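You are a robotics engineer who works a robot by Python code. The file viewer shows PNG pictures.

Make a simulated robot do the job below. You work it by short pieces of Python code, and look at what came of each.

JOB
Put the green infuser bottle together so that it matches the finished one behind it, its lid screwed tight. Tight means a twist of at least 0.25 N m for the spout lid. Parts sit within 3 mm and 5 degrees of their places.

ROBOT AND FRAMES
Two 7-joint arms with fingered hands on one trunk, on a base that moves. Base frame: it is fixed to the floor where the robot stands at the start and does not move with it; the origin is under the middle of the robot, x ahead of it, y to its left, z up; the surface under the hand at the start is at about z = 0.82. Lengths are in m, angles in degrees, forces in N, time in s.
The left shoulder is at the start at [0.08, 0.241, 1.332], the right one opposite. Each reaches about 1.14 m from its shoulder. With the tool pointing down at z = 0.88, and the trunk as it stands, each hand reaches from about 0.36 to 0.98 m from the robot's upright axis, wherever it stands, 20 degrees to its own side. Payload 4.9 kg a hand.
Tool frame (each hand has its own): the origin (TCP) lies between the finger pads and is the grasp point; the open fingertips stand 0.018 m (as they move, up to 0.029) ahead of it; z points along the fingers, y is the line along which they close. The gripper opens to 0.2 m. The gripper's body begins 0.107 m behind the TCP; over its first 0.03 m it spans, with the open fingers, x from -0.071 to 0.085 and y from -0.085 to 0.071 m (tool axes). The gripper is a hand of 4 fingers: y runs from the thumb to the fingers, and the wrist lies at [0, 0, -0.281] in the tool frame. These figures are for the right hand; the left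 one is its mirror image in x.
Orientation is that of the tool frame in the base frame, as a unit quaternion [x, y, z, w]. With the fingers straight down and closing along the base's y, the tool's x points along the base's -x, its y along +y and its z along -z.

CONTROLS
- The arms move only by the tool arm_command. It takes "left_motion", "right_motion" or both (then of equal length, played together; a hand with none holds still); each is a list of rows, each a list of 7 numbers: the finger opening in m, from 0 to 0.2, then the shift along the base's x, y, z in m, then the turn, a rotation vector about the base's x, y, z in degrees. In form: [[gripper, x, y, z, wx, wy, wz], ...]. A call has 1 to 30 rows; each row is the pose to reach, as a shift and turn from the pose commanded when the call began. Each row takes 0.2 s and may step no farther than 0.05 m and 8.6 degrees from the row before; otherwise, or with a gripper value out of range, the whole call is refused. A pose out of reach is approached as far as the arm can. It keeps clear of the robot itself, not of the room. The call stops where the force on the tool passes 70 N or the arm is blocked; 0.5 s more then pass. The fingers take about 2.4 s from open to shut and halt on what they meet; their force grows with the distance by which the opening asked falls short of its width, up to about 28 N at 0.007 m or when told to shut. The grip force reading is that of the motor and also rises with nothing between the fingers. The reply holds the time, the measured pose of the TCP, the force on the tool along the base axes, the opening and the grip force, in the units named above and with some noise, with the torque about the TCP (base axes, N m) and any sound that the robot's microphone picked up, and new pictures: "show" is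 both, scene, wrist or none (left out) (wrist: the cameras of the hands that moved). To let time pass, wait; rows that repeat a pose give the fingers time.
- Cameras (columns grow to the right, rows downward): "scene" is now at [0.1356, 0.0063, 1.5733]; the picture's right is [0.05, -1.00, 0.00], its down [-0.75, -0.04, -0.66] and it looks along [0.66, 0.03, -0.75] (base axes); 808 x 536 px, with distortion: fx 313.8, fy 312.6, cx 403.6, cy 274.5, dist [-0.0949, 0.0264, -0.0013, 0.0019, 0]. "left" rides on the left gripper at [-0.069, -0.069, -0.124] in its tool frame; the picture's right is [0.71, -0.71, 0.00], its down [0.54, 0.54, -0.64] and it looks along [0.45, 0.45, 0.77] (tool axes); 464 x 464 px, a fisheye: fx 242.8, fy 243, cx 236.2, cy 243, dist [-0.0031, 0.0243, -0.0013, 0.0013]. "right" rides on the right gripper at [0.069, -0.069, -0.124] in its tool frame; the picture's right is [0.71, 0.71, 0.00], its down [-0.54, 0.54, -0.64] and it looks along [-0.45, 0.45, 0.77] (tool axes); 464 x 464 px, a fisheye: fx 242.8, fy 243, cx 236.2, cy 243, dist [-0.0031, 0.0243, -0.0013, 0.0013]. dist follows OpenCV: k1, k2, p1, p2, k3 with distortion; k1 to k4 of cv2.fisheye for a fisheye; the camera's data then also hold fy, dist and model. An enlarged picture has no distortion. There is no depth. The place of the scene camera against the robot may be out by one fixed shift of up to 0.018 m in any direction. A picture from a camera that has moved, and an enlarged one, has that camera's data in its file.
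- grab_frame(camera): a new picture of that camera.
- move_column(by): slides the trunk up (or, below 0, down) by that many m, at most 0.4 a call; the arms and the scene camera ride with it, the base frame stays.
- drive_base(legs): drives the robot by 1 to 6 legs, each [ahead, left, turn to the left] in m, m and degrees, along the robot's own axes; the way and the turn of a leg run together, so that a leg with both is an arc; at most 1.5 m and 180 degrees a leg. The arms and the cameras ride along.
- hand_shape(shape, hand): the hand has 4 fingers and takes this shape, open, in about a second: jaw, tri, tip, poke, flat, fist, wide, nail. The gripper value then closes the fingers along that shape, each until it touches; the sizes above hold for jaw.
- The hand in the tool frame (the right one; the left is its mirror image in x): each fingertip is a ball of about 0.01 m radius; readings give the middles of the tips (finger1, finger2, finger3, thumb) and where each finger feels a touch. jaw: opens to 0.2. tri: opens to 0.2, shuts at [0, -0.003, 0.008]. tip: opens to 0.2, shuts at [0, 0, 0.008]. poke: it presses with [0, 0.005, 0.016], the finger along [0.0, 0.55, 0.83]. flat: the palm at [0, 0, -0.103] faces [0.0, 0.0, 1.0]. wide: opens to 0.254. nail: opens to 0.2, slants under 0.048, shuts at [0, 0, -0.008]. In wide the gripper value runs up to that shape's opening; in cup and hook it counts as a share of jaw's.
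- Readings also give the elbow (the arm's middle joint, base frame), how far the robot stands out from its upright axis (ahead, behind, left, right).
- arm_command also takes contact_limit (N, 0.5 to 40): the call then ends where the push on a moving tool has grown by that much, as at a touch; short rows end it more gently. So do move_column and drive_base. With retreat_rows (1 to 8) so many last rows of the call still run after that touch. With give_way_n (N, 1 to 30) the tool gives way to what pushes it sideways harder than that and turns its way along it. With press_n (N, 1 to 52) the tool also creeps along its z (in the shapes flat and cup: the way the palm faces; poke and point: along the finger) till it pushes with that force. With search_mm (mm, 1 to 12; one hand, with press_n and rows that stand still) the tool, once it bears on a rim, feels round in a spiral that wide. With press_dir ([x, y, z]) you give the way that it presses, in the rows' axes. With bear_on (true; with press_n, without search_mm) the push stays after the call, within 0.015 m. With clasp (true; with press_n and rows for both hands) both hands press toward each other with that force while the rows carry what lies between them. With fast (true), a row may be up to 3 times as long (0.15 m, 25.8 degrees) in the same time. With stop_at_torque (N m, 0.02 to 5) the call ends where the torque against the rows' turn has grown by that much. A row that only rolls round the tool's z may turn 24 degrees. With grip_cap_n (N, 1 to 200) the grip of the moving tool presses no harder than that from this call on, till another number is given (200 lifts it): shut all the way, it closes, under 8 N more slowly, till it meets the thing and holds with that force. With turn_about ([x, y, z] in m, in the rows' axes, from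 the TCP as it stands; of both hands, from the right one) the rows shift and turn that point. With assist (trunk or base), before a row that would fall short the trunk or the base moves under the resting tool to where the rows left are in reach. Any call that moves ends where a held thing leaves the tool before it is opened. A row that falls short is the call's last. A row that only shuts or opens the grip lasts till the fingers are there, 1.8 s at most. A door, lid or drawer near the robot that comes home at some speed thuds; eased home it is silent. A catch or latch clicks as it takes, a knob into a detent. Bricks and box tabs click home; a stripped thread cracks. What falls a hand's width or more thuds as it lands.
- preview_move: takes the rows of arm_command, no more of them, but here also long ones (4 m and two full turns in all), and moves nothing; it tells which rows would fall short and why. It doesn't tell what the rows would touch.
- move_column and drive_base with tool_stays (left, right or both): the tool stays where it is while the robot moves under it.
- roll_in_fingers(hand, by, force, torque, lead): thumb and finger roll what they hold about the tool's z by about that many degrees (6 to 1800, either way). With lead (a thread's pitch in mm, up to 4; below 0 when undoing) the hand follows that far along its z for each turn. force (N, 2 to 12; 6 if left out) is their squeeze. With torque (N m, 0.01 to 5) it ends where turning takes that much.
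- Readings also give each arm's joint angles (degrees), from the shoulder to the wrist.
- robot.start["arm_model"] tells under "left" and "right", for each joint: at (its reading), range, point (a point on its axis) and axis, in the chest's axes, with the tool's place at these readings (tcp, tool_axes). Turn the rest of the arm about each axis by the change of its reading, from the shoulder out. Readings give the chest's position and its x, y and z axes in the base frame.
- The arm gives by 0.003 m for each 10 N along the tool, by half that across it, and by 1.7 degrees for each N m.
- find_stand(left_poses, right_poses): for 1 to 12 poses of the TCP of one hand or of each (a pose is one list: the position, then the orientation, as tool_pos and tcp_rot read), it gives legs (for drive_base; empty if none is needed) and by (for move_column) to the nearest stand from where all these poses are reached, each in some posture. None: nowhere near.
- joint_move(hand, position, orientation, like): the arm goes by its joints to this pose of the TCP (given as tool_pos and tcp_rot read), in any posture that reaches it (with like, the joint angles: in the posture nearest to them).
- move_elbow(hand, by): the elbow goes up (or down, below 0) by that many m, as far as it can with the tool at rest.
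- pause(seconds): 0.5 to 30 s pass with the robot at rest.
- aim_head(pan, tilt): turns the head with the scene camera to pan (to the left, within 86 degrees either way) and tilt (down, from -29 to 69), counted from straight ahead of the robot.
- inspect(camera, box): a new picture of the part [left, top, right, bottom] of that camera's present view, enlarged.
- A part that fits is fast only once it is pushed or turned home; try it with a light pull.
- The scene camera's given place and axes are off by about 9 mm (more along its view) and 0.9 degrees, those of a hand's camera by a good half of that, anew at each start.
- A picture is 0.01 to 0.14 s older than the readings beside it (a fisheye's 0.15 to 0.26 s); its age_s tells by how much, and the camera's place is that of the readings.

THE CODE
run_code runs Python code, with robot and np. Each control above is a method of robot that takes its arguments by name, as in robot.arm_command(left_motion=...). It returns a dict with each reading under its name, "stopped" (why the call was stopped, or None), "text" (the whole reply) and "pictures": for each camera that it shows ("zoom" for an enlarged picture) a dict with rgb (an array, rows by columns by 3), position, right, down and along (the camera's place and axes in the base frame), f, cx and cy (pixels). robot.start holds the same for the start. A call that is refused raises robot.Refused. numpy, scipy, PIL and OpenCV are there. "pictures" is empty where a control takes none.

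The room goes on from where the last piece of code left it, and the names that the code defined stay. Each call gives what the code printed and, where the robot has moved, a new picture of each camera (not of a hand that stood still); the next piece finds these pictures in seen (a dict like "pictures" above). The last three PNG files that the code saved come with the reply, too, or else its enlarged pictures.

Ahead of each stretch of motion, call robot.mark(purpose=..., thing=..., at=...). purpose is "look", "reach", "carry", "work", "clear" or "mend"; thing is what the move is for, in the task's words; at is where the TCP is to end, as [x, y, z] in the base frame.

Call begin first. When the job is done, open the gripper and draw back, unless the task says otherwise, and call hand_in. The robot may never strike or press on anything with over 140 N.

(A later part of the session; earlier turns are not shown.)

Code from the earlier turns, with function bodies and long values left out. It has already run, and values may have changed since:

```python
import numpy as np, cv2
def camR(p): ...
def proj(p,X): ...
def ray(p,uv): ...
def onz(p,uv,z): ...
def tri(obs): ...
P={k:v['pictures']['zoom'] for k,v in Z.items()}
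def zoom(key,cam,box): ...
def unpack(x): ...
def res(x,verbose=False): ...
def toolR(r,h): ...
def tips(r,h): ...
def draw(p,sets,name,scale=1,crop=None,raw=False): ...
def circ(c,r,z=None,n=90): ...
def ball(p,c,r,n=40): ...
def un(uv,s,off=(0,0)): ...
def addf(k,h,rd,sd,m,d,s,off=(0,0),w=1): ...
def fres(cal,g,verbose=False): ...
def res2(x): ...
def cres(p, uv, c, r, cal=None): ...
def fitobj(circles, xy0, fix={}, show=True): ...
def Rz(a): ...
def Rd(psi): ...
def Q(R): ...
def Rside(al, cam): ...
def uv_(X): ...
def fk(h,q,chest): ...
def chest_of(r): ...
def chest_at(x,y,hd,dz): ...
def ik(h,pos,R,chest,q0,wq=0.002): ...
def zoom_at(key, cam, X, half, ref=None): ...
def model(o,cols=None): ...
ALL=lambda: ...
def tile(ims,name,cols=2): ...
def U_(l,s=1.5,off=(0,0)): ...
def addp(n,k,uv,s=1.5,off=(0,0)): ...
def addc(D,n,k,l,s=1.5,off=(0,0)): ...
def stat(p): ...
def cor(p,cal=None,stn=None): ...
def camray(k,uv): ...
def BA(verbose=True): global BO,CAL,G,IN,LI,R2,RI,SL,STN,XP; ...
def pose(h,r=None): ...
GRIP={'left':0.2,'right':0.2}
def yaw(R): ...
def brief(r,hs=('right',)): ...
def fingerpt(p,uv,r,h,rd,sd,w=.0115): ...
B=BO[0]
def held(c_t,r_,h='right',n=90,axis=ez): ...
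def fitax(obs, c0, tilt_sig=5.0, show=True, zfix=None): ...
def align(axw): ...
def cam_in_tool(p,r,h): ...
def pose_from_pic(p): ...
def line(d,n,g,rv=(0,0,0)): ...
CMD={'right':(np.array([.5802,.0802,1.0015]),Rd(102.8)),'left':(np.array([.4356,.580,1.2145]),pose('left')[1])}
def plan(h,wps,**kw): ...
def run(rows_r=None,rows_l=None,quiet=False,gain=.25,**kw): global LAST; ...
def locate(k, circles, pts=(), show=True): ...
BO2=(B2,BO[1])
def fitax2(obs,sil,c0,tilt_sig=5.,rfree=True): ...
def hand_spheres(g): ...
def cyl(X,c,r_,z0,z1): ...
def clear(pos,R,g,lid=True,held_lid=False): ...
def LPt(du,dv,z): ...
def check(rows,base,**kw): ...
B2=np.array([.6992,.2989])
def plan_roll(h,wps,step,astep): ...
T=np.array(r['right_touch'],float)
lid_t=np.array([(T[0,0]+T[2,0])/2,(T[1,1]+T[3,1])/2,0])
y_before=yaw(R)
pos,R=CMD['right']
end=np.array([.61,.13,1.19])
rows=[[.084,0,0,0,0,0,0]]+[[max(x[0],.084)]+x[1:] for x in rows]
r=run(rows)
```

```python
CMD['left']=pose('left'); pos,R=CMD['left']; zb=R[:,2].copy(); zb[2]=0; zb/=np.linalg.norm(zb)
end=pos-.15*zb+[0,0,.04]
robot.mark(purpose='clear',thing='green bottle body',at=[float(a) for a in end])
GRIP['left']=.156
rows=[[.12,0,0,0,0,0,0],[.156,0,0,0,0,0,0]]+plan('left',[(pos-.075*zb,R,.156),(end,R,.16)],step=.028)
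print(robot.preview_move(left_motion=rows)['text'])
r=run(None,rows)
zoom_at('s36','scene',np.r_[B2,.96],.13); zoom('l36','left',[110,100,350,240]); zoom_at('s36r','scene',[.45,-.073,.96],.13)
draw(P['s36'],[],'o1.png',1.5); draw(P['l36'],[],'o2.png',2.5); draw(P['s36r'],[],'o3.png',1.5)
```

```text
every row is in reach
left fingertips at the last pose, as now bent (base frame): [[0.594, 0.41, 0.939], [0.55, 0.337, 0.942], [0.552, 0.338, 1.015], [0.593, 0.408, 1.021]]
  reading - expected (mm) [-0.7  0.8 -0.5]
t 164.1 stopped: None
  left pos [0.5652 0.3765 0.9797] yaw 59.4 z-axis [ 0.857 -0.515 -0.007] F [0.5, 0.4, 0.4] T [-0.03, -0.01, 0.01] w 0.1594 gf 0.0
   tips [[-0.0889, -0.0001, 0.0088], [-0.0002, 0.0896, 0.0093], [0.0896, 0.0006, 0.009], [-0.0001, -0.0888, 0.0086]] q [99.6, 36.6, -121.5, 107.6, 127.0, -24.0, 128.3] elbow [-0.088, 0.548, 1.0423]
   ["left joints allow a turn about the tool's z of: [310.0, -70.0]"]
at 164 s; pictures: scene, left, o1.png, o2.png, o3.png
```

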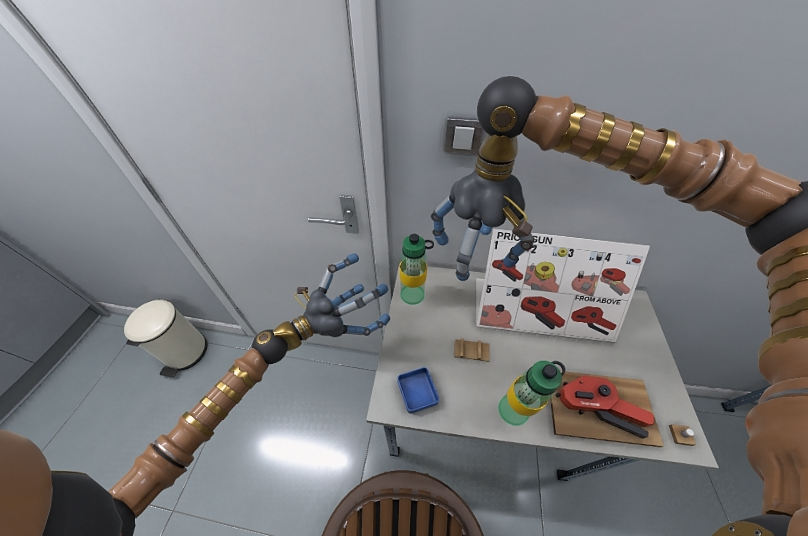

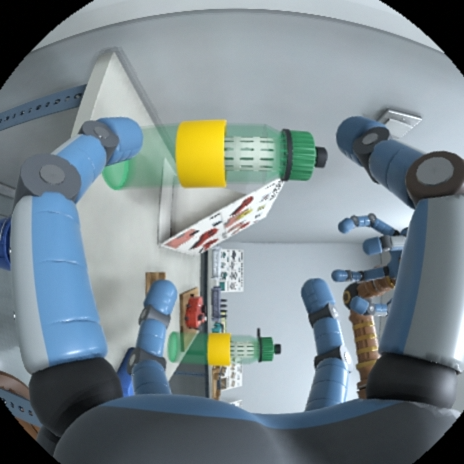

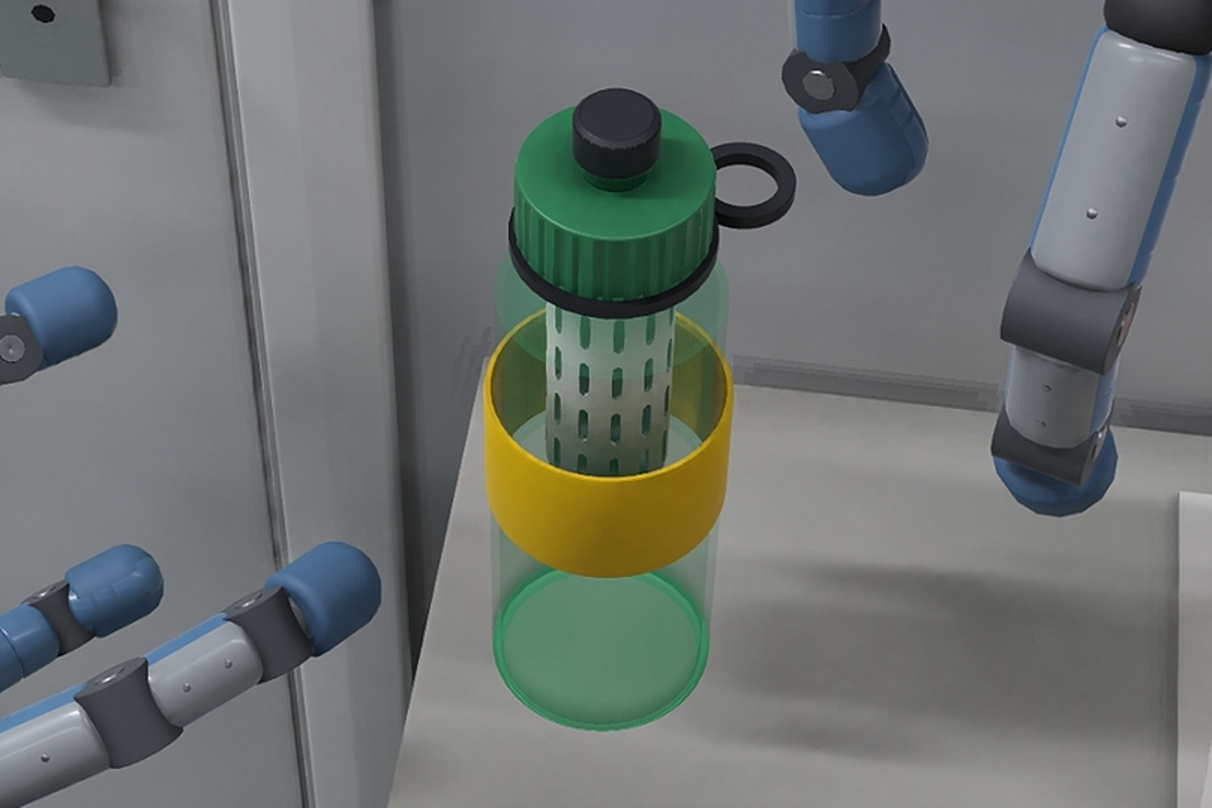

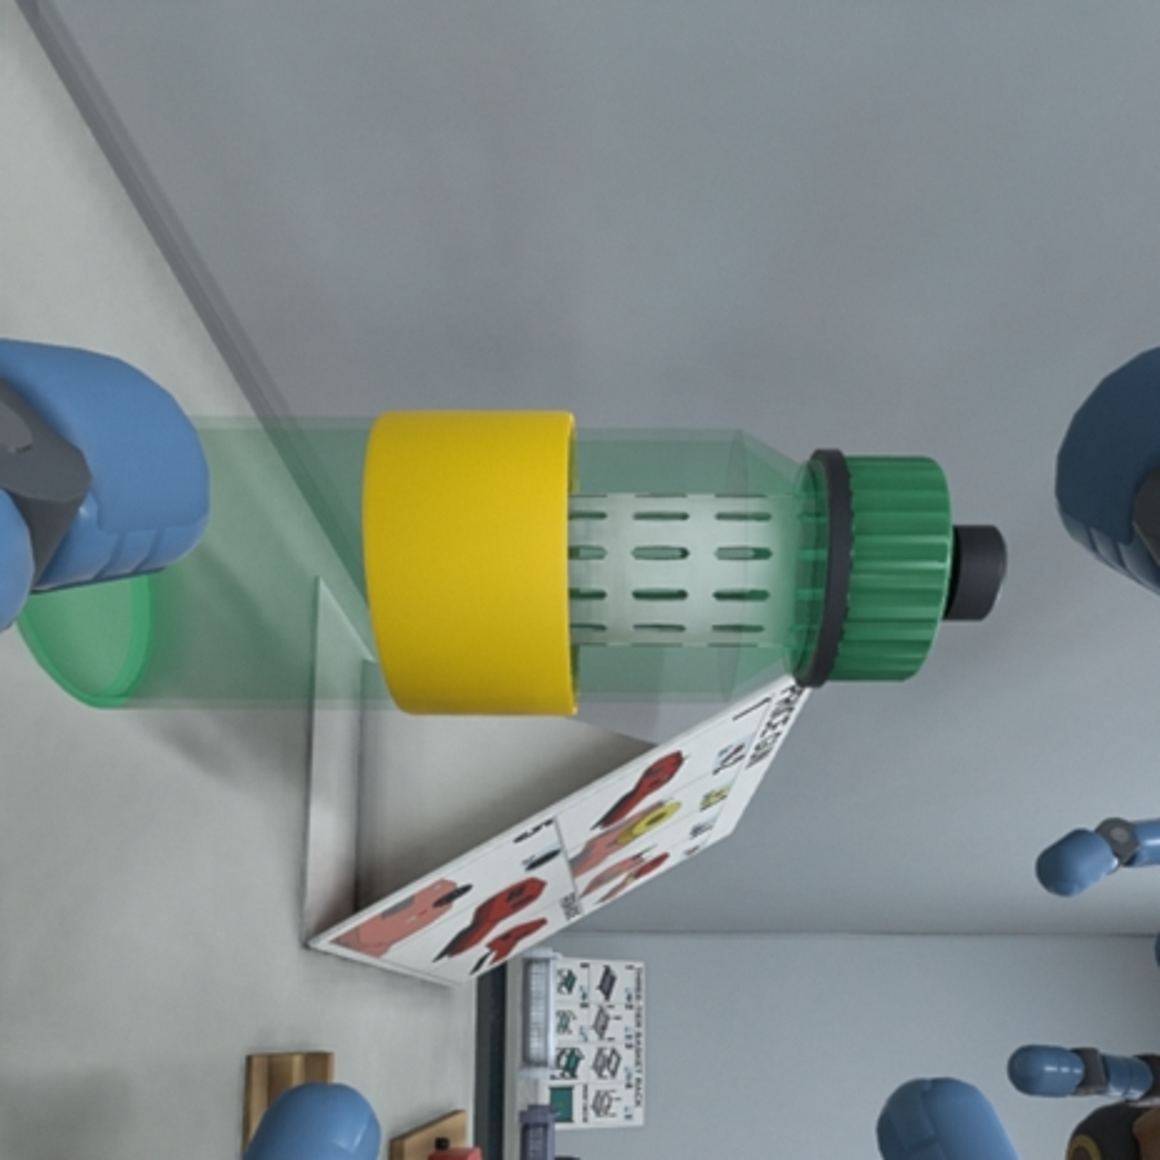

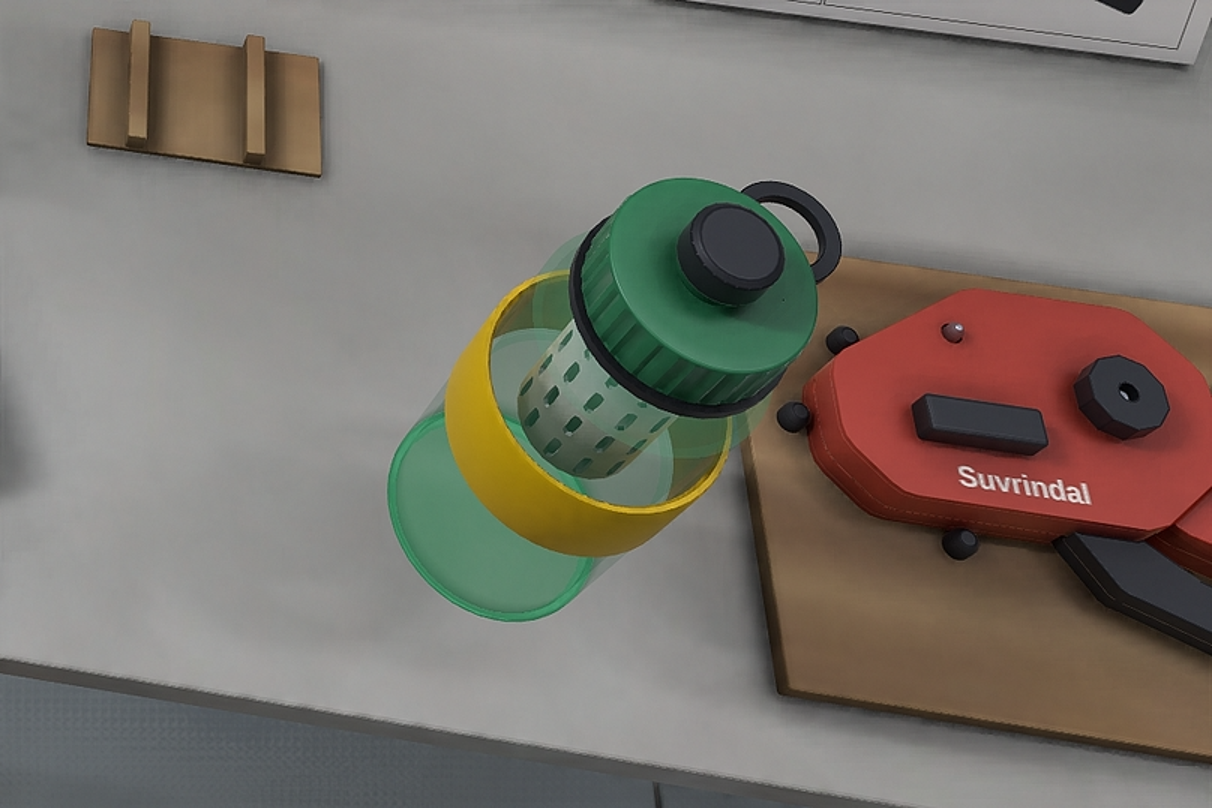

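```python
zoom('l36r','left',[160,315,292,380]); draw(P['l36r'],[],'o1.png',2.5)
mine={'lidtop':(.0294,1.068,[('s36',U_([(514,175),(717,178),(615,240),(560,229),(672,229)])),('l36',U_([(952,560)],2.5))]),
 'ringbot':(.032,1.037,[('s36',U_([(612,319),(560,307),(670,305)])),('l36',U_([(828,560)],2.5))]),
 'sltop':(.0398,.969,[('s36',U_([(610,479),(484,390),(734,392),(530,456),(690,459)])),('l36',U_([(565,560)],2.5))]),
 'slbot':(.0398,.92,[('s36',U_([(608,577),(540,560),(675,560)])),('l36',U_([(363,540)],2.5))]),
 'base':(.037,.823,[('s36',U_([(602,731),(493,642),(710,645),(530,708),(675,708)]))])}
fx={'lidtop.r':.0294,'ringbot.r':.032,'sltop.r':.0398,'slbot.r':.0398,'base.z':.8235}
m_=fitobj({k:(v[0],v[1],v[2][:1]) for k,v in mine.items()},B2,fx)
ref={'lidtop':(.0294,1.068,[('s36r',U_([(609,260),(685,178),(818,300),(740,374),(650,340)]))]),
 'ringbot':(.032,1.037,[('s36r',U_([(710,418),(570,295),(615,380)]))]),
 'sltop':(.0398,.969,[('s36r',U_([(645,514),(484,360),(545,272),(530,455),(700,498)]))]),
 'slbot':(.0398,.92,[('s36r',U_([(595,557),(500,512),(455,452)]))]),
 'base':(.037,.823,[('s36r',U_([(515,621),(388,490),(435,585)]))])}
r_=fitobj(ref,(.45,-.073),fx)
lm=fitobj({'o':(.0163,1.0415,[('s36',U_([(747,142),(796,180),(747,217)]))])},(.735,.27),{'o.r':.0163,'o.z':m_[1]['ringbot'][1]+.004},show=False)[0]
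lr=fitobj({'o':(.0163,1.0415,[('s36r',U_([(773,181),(842,245),(820,203)]))])},(.487,-.102),{'o.r':.0163,'o.z':r_[1]['ringbot'][1]+.004},show=False)[0]
for n,l,o in (('mine',lm,m_),('finished',lr,r_)): d=l-o[0]; print(n,'loop direction %.1f'%np.degrees(np.arctan2(d[1],d[0])),np.linalg.norm(d))
print('body moved',np.linalg.norm(m_[0]-B))
```

```text
xy [0.7046 0.2996]
   lidtop r 0.0295 z 1.0618 [('s36', 0.53)]
   ringbot r 0.0320 z 1.0313 [('s36', 0.32)]
   sltop r 0.0399 z 0.9649 [('s36', 0.46)]
   slbot r 0.0398 z 0.9141 [('s36', 0.08)]
   base r 0.0393 z 0.8235 [('s36', 0.07)]
xy [ 0.4515 -0.073 ]
   lidtop r 0.0295 z 1.0645 [('s36r', 0.51)]
   ringbot r 0.0320 z 1.0346 [('s36r', 0.12)]
   sltop r 0.0399 z 0.9688 [('s36r', 0.69)]
   slbot r 0.0398 z 0.9196 [('s36r', 0.74)]
   base r 0.0378 z 0.8235 [('s36r', 0.78)]
mine loop direction -39.4 0.046582079443666505
finished loop direction -37.5 0.046032823713395156
body moved 0.03601202923945621
at 164 s; pictures: o1.png
```

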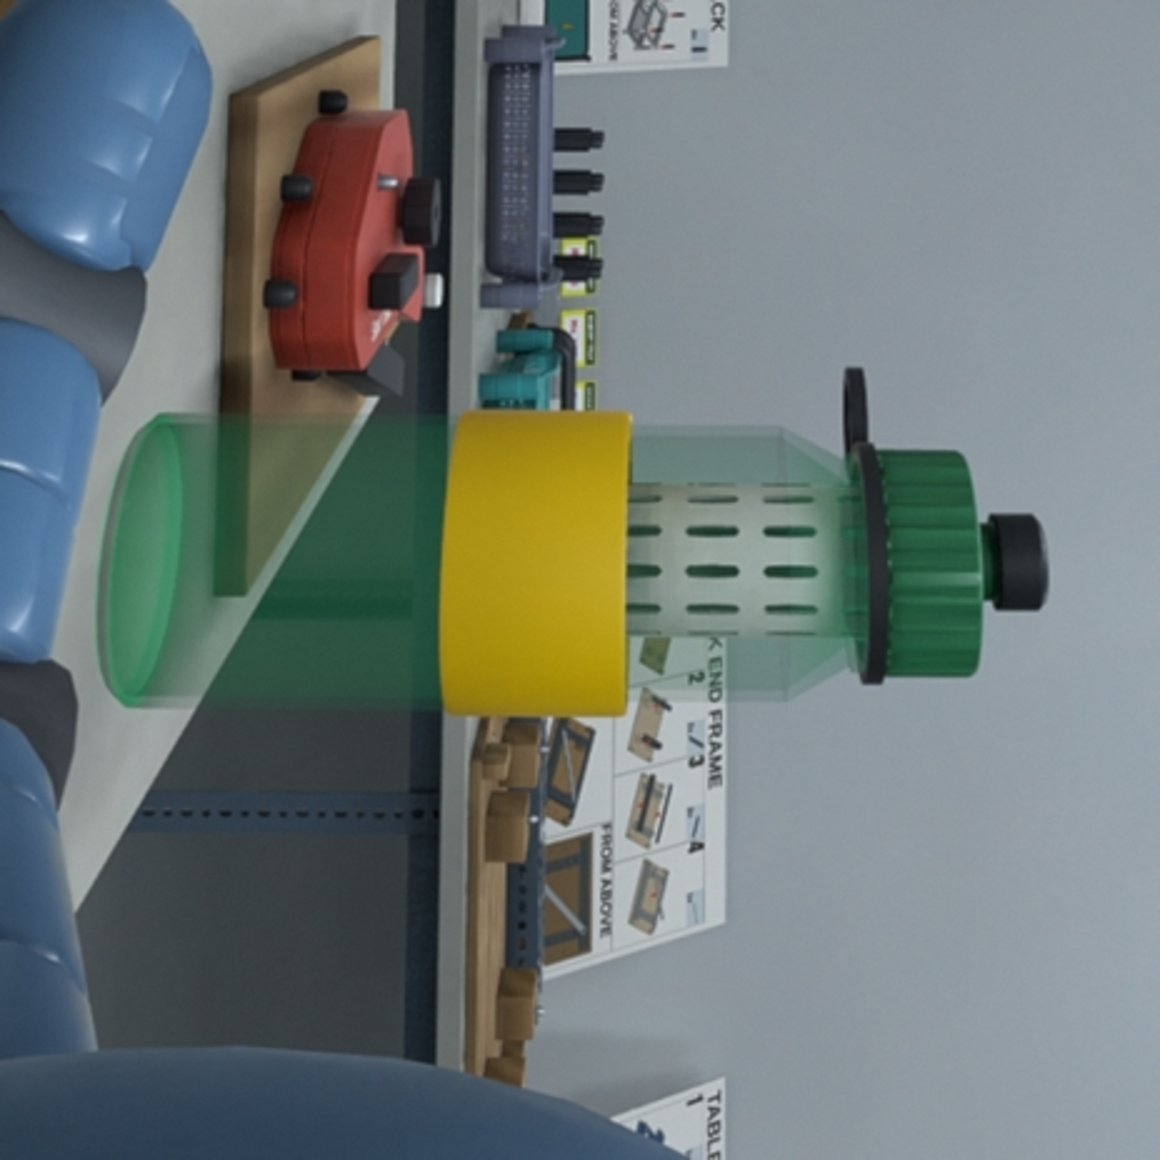

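```python
def heights(k,feat):
    q=cor(P[k]); d=ray(q,U_(feat['sleeve top'],2.5)); h=d[:,:2]/np.linalg.norm(d[:,:2],axis=1)[:,None]
    D=.0398/np.sin(np.arccos(h[0]@h[1])/2); out={}
    for n,uv in feat.items():
        d=ray(q,U_(uv,2.5)); hh=d[:,:2]/np.linalg.norm(d[:,:2],axis=1)[:,None]; half=np.arccos(hh[0]@hh[1])/2
        out[n]=np.mean(d[:,2]/np.linalg.norm(d[:,:2],axis=1))*D*np.cos(half)
    return {n:round(float(v-out['shoulder'])*1000,1) for n,v in out.items()}
print('mine    ',heights('l36',{'sleeve bottom':[(385,411),(410,715)],'sleeve top':[(571,411),(575,715)],'shoulder':[(742,429),(728,703)],'loop middle':[(827,449),(810,687)],'lid top':[(935,459),(908,680)]}))
print('finished',heights('l36r',{'sleeve bottom':[(463,411),(451,716)],'sleeve top':[(630,411),(623,716)],'shoulder':[(782,427),(787,702)],'loop middle':[(868,443),(872,684)],'lid top':[(962,452),(973,675)]}))
```

```text
mine     {'sleeve bottom': -94.0, 'sleeve top': -45.2, 'shoulder': 0.0, 'loop middle': 23.6, 'lid top': 52.6}
finished {'sleeve bottom': -94.2, 'sleeve top': -45.4, 'shoulder': 0.0, 'loop middle': 24.7, 'lid top': 52.8}
at 164 s; pictures: none, as the robot has not moved
```

Request:
hand_in()

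```text
Handed in.
```

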